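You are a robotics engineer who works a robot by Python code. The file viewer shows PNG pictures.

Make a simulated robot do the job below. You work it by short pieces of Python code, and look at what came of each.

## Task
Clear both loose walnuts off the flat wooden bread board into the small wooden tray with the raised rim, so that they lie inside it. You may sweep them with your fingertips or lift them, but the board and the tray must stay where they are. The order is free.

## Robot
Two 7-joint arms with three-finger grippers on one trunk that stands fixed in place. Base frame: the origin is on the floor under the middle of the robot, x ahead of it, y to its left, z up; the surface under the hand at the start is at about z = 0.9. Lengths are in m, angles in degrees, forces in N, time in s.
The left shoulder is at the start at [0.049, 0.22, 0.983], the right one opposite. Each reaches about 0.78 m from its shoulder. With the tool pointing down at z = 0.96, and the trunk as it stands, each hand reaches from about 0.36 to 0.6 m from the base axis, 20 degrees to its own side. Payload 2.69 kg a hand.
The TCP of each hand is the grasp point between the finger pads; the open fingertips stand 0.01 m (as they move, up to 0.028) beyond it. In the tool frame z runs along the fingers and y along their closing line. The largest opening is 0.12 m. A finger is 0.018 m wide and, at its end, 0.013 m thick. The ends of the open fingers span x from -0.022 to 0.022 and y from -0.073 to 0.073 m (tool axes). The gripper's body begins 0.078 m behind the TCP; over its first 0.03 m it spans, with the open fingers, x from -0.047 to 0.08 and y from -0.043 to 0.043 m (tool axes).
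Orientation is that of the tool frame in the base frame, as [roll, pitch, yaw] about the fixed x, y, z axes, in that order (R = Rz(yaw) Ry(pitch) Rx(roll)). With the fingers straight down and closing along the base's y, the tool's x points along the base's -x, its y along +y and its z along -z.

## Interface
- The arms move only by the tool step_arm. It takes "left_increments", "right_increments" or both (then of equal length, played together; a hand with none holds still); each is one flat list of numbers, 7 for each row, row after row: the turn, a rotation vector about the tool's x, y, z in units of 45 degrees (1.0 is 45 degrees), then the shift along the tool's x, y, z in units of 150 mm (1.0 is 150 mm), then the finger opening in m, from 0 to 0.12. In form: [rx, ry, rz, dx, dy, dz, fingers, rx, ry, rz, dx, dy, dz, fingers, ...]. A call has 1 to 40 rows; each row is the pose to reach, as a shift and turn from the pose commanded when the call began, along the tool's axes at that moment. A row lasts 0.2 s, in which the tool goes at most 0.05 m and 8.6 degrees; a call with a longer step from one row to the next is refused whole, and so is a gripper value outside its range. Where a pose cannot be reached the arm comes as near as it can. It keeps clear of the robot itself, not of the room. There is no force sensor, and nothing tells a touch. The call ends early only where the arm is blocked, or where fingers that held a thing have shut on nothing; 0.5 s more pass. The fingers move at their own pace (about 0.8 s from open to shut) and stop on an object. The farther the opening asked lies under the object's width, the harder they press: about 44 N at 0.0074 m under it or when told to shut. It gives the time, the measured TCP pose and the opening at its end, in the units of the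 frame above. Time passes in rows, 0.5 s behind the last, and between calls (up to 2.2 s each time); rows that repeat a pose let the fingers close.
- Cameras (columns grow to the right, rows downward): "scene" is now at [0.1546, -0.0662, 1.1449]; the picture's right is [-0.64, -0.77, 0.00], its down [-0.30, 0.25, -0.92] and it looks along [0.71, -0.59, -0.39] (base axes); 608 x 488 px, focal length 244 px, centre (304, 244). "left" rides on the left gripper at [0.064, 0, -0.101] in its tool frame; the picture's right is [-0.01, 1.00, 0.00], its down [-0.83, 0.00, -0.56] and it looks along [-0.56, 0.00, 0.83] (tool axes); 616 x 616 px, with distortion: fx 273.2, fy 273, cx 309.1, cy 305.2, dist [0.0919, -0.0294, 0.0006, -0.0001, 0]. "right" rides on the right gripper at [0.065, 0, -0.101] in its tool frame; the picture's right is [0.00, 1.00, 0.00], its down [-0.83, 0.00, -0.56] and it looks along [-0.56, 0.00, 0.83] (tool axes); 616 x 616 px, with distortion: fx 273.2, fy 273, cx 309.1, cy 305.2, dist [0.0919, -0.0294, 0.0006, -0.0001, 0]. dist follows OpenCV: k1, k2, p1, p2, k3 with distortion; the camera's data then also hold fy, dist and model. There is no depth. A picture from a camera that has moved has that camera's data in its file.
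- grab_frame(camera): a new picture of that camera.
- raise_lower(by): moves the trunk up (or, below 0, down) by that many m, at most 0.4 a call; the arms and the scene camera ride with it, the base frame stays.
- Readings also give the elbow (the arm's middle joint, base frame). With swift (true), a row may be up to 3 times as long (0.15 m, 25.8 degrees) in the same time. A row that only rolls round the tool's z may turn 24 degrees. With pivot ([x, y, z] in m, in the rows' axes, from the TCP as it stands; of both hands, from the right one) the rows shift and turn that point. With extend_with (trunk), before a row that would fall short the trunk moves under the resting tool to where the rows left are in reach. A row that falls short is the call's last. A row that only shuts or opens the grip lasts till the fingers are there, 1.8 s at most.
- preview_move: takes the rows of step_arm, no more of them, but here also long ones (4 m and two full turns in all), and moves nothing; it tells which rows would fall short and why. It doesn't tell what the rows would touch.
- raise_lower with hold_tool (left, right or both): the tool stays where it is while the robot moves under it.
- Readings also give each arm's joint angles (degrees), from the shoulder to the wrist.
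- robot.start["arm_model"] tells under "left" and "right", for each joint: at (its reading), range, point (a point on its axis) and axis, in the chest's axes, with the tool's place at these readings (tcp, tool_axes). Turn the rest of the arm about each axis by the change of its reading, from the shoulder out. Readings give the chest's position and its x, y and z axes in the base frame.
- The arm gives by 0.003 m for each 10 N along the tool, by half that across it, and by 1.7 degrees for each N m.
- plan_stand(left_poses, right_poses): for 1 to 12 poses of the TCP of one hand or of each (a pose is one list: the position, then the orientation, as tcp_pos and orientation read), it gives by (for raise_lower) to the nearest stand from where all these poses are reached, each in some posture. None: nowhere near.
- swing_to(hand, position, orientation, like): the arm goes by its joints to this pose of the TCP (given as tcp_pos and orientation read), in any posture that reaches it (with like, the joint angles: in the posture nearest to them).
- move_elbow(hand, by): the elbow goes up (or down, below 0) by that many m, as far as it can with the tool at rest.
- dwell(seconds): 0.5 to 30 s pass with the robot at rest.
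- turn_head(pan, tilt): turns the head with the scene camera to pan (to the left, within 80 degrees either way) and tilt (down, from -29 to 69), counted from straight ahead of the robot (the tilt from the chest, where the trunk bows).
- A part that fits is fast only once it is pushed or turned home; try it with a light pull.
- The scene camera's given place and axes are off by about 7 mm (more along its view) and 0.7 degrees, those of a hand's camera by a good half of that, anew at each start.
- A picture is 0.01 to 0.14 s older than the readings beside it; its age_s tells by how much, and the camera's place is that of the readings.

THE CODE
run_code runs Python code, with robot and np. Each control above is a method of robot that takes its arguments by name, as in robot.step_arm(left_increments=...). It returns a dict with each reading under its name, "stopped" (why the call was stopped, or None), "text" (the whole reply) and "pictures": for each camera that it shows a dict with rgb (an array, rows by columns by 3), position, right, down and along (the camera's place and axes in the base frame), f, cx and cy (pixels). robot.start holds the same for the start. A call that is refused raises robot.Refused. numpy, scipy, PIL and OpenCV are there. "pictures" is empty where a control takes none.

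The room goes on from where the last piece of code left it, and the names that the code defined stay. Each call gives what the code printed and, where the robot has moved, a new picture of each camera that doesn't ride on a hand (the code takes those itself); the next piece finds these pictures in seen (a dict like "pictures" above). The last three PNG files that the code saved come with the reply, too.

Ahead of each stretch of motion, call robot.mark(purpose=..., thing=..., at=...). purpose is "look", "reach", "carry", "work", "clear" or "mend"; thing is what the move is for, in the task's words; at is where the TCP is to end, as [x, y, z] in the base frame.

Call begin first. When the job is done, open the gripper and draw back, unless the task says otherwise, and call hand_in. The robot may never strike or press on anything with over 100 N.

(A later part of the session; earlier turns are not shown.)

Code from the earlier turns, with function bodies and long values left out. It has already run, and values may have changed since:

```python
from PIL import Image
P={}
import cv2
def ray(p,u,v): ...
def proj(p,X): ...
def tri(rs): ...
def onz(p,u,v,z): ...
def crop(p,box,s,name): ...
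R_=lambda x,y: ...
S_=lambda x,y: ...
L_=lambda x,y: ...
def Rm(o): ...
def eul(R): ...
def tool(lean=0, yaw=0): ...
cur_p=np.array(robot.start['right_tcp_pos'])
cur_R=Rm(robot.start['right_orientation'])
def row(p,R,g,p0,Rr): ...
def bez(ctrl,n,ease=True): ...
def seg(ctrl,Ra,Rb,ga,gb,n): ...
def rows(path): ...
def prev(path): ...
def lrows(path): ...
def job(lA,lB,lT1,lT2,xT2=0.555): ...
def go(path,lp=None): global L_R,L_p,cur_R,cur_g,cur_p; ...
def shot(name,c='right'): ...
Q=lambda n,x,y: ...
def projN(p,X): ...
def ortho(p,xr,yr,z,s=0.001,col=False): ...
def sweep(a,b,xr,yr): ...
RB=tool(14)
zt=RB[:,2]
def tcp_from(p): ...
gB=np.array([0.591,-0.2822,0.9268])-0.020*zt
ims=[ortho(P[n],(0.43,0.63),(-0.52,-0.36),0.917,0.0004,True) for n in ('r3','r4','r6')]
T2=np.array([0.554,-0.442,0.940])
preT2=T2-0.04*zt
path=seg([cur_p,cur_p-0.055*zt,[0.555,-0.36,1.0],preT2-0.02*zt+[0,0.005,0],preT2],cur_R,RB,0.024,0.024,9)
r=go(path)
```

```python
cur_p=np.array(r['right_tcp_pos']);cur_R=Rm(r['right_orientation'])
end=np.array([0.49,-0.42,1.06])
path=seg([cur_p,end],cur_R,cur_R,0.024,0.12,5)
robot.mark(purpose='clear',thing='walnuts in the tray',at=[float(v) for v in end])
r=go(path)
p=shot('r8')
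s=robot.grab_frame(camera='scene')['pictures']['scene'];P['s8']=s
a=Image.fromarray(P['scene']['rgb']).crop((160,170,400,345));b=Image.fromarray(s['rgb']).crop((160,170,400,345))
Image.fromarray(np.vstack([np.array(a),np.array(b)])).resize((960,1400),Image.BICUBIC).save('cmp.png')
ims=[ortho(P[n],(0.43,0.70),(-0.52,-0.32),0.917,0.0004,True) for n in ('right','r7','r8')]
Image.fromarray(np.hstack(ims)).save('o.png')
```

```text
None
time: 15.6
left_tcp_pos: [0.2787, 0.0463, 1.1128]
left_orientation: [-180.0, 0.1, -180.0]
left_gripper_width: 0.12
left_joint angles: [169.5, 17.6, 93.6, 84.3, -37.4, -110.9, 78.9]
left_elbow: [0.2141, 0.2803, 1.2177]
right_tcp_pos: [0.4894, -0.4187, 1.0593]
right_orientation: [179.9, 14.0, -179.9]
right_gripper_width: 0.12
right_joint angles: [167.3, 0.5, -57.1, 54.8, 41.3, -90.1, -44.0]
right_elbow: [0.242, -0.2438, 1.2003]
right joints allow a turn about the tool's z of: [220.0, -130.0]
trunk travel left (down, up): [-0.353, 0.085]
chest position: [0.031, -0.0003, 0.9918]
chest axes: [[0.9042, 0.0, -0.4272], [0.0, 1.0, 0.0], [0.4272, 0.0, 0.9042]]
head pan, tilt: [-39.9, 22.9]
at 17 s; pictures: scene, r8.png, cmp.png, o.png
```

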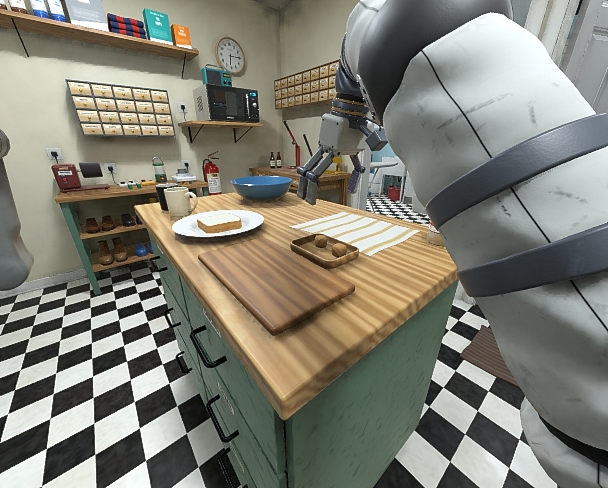

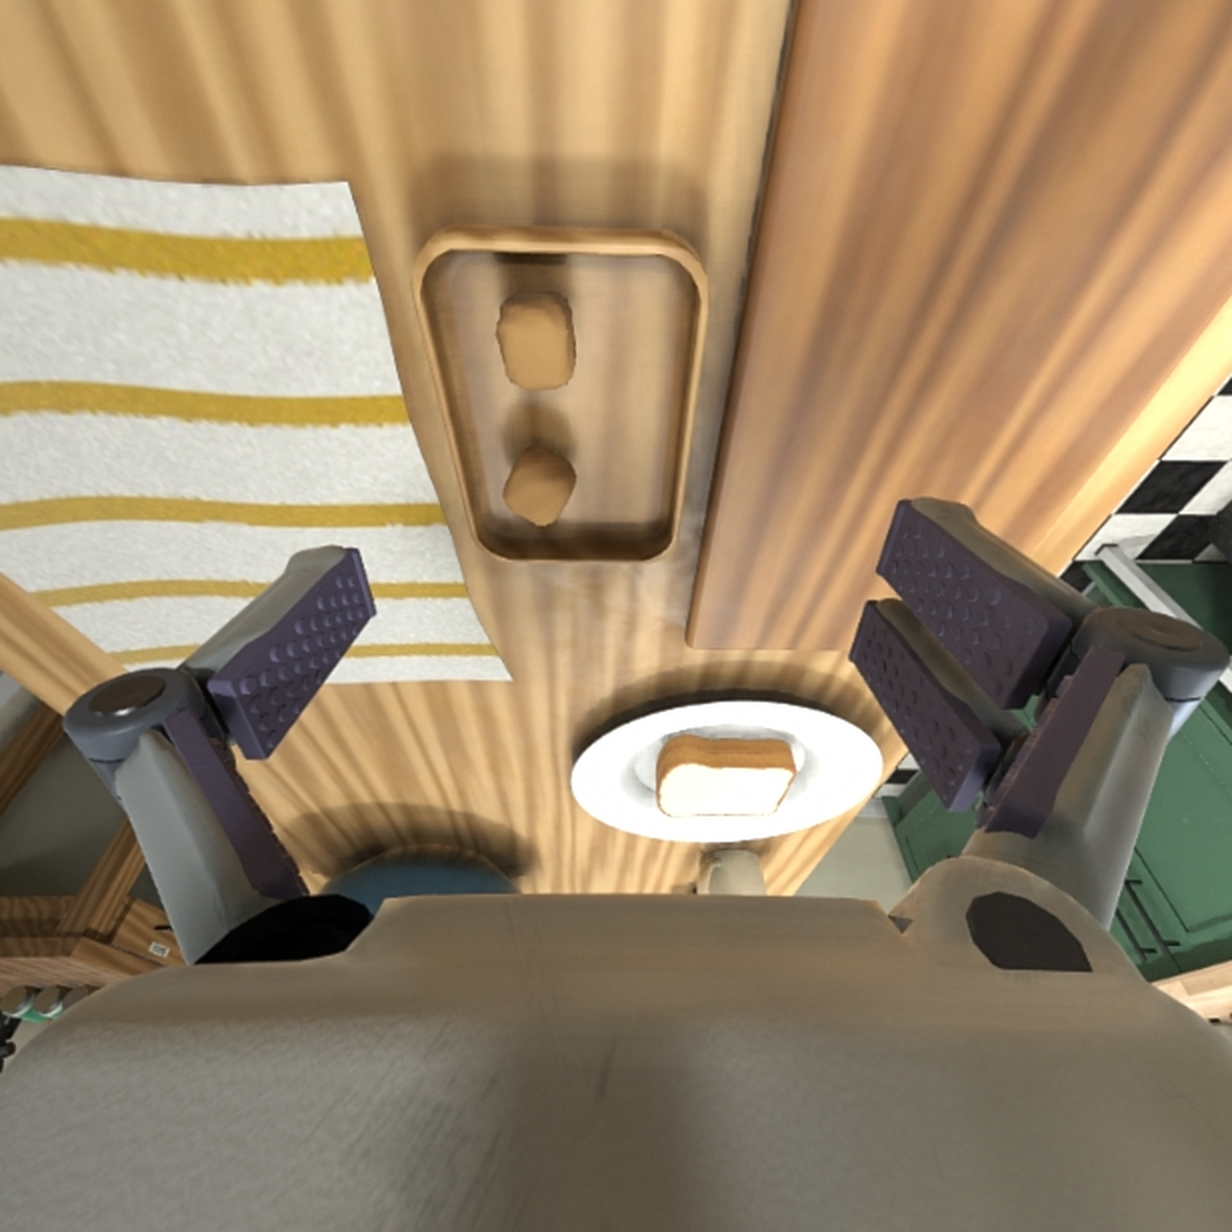

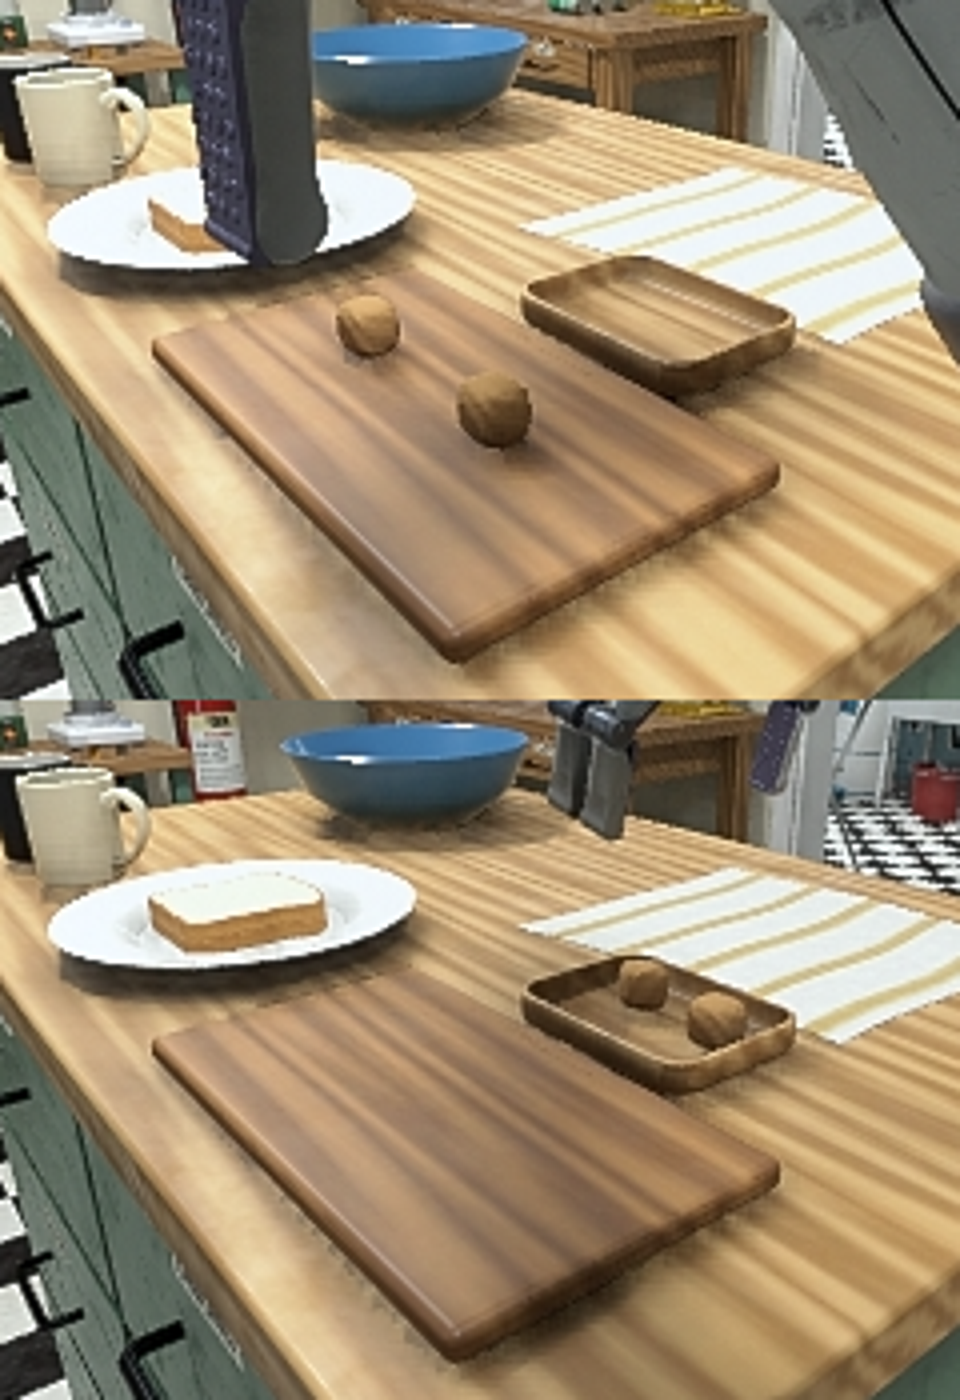

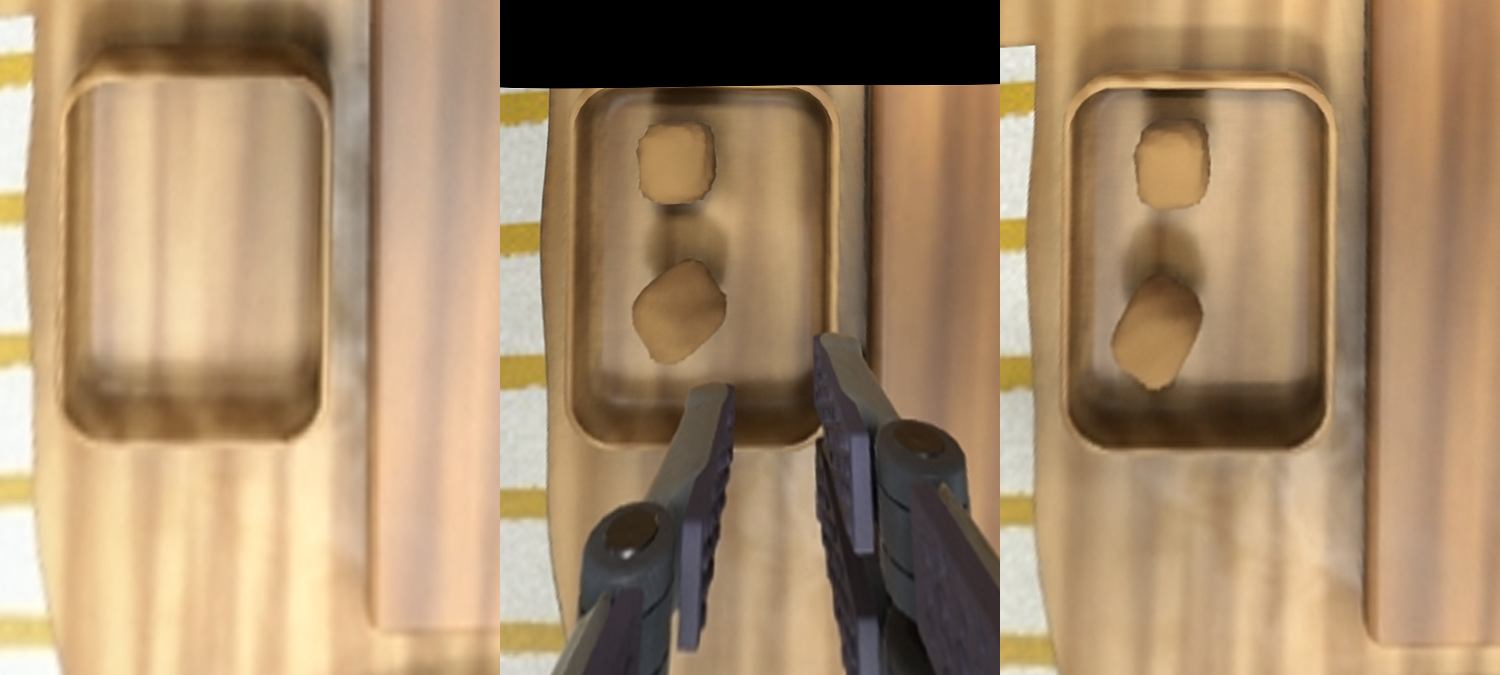

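```python
P['r9']=robot.grab_frame(camera='right')['pictures']['right']
ims=[ortho(P[n],(0.43,0.63),(-0.52,-0.36),0.917,0.0004,True) for n in ('r8','r9')]
ims.append(np.clip(np.abs(ims[0].astype(int)-ims[1])*4,0,255).astype(np.uint8))
Image.fromarray(np.hstack(ims)).save('o.png')
```

```text
at 18 s; pictures: o.png
```

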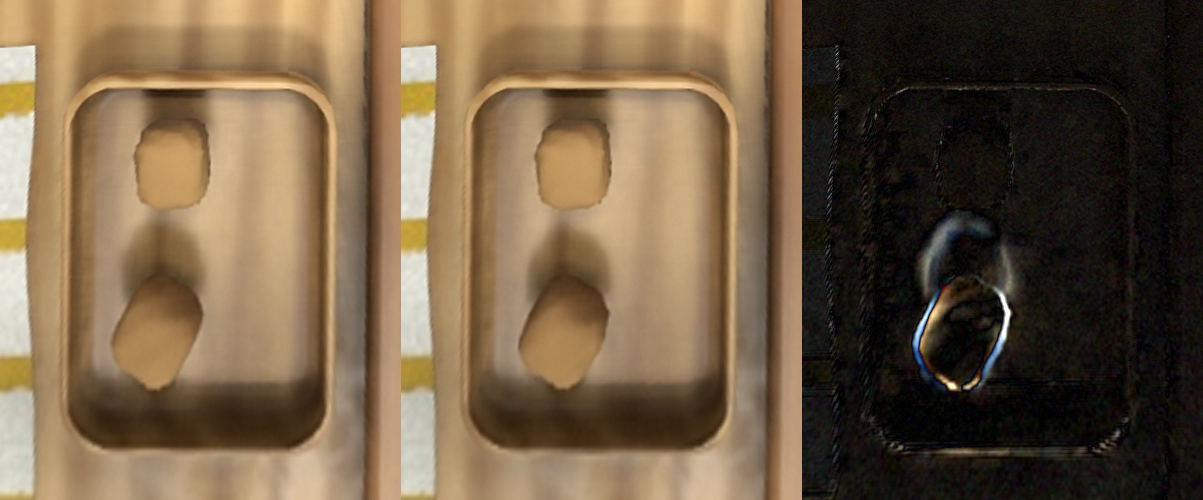

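```python
robot.dwell(seconds=2)
P['r10']=robot.grab_frame(camera='right')['pictures']['right']
robot.dwell(seconds=0.6)
P['r11']=robot.grab_frame(camera='right')['pictures']['right']
ims=[ortho(P[n],(0.43,0.63),(-0.52,-0.36),0.917,0.0004,True) for n in ('r9','r10','r11')]
d=lambda a,b:np.clip(np.abs(a.astype(int)-b)*4,0,255).astype(np.uint8)
Image.fromarray(np.hstack([ims[2],d(ims[0],ims[1]),d(ims[1],ims[2])])).save('o.png')
```

```text
at 21 s; pictures: scene, o.png
```

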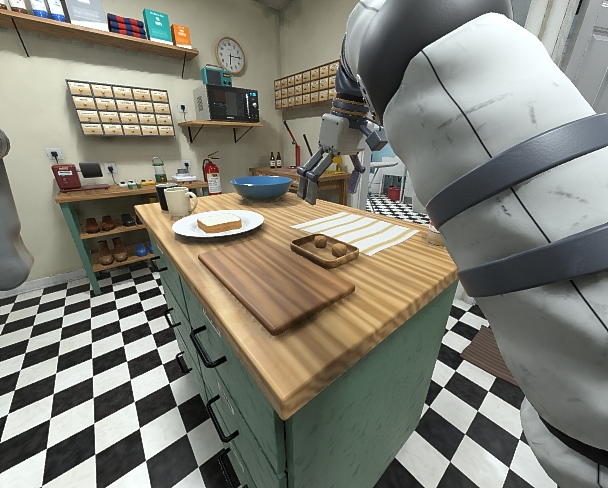

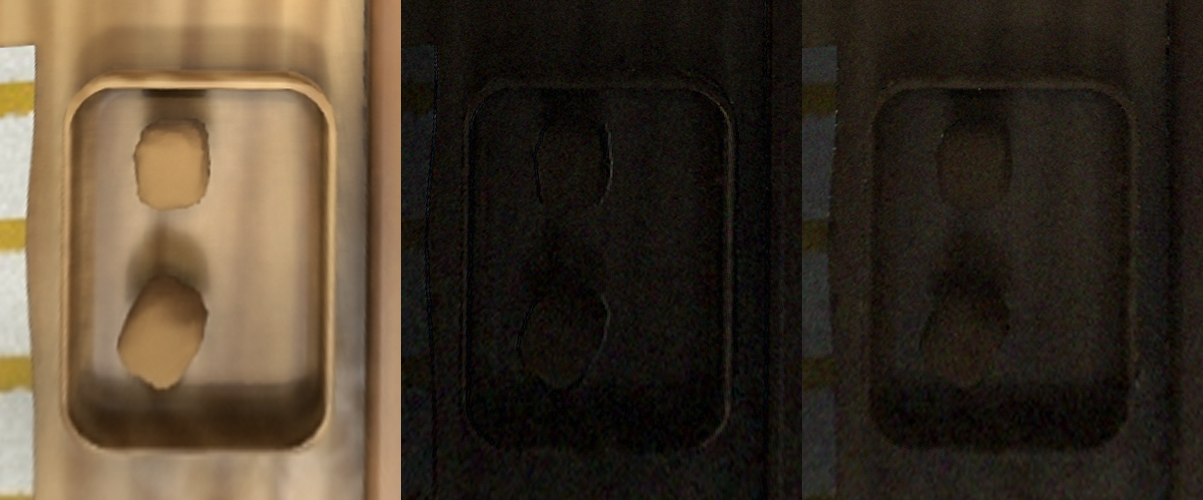

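Request:
hand_in()

```text
Handed in.
```

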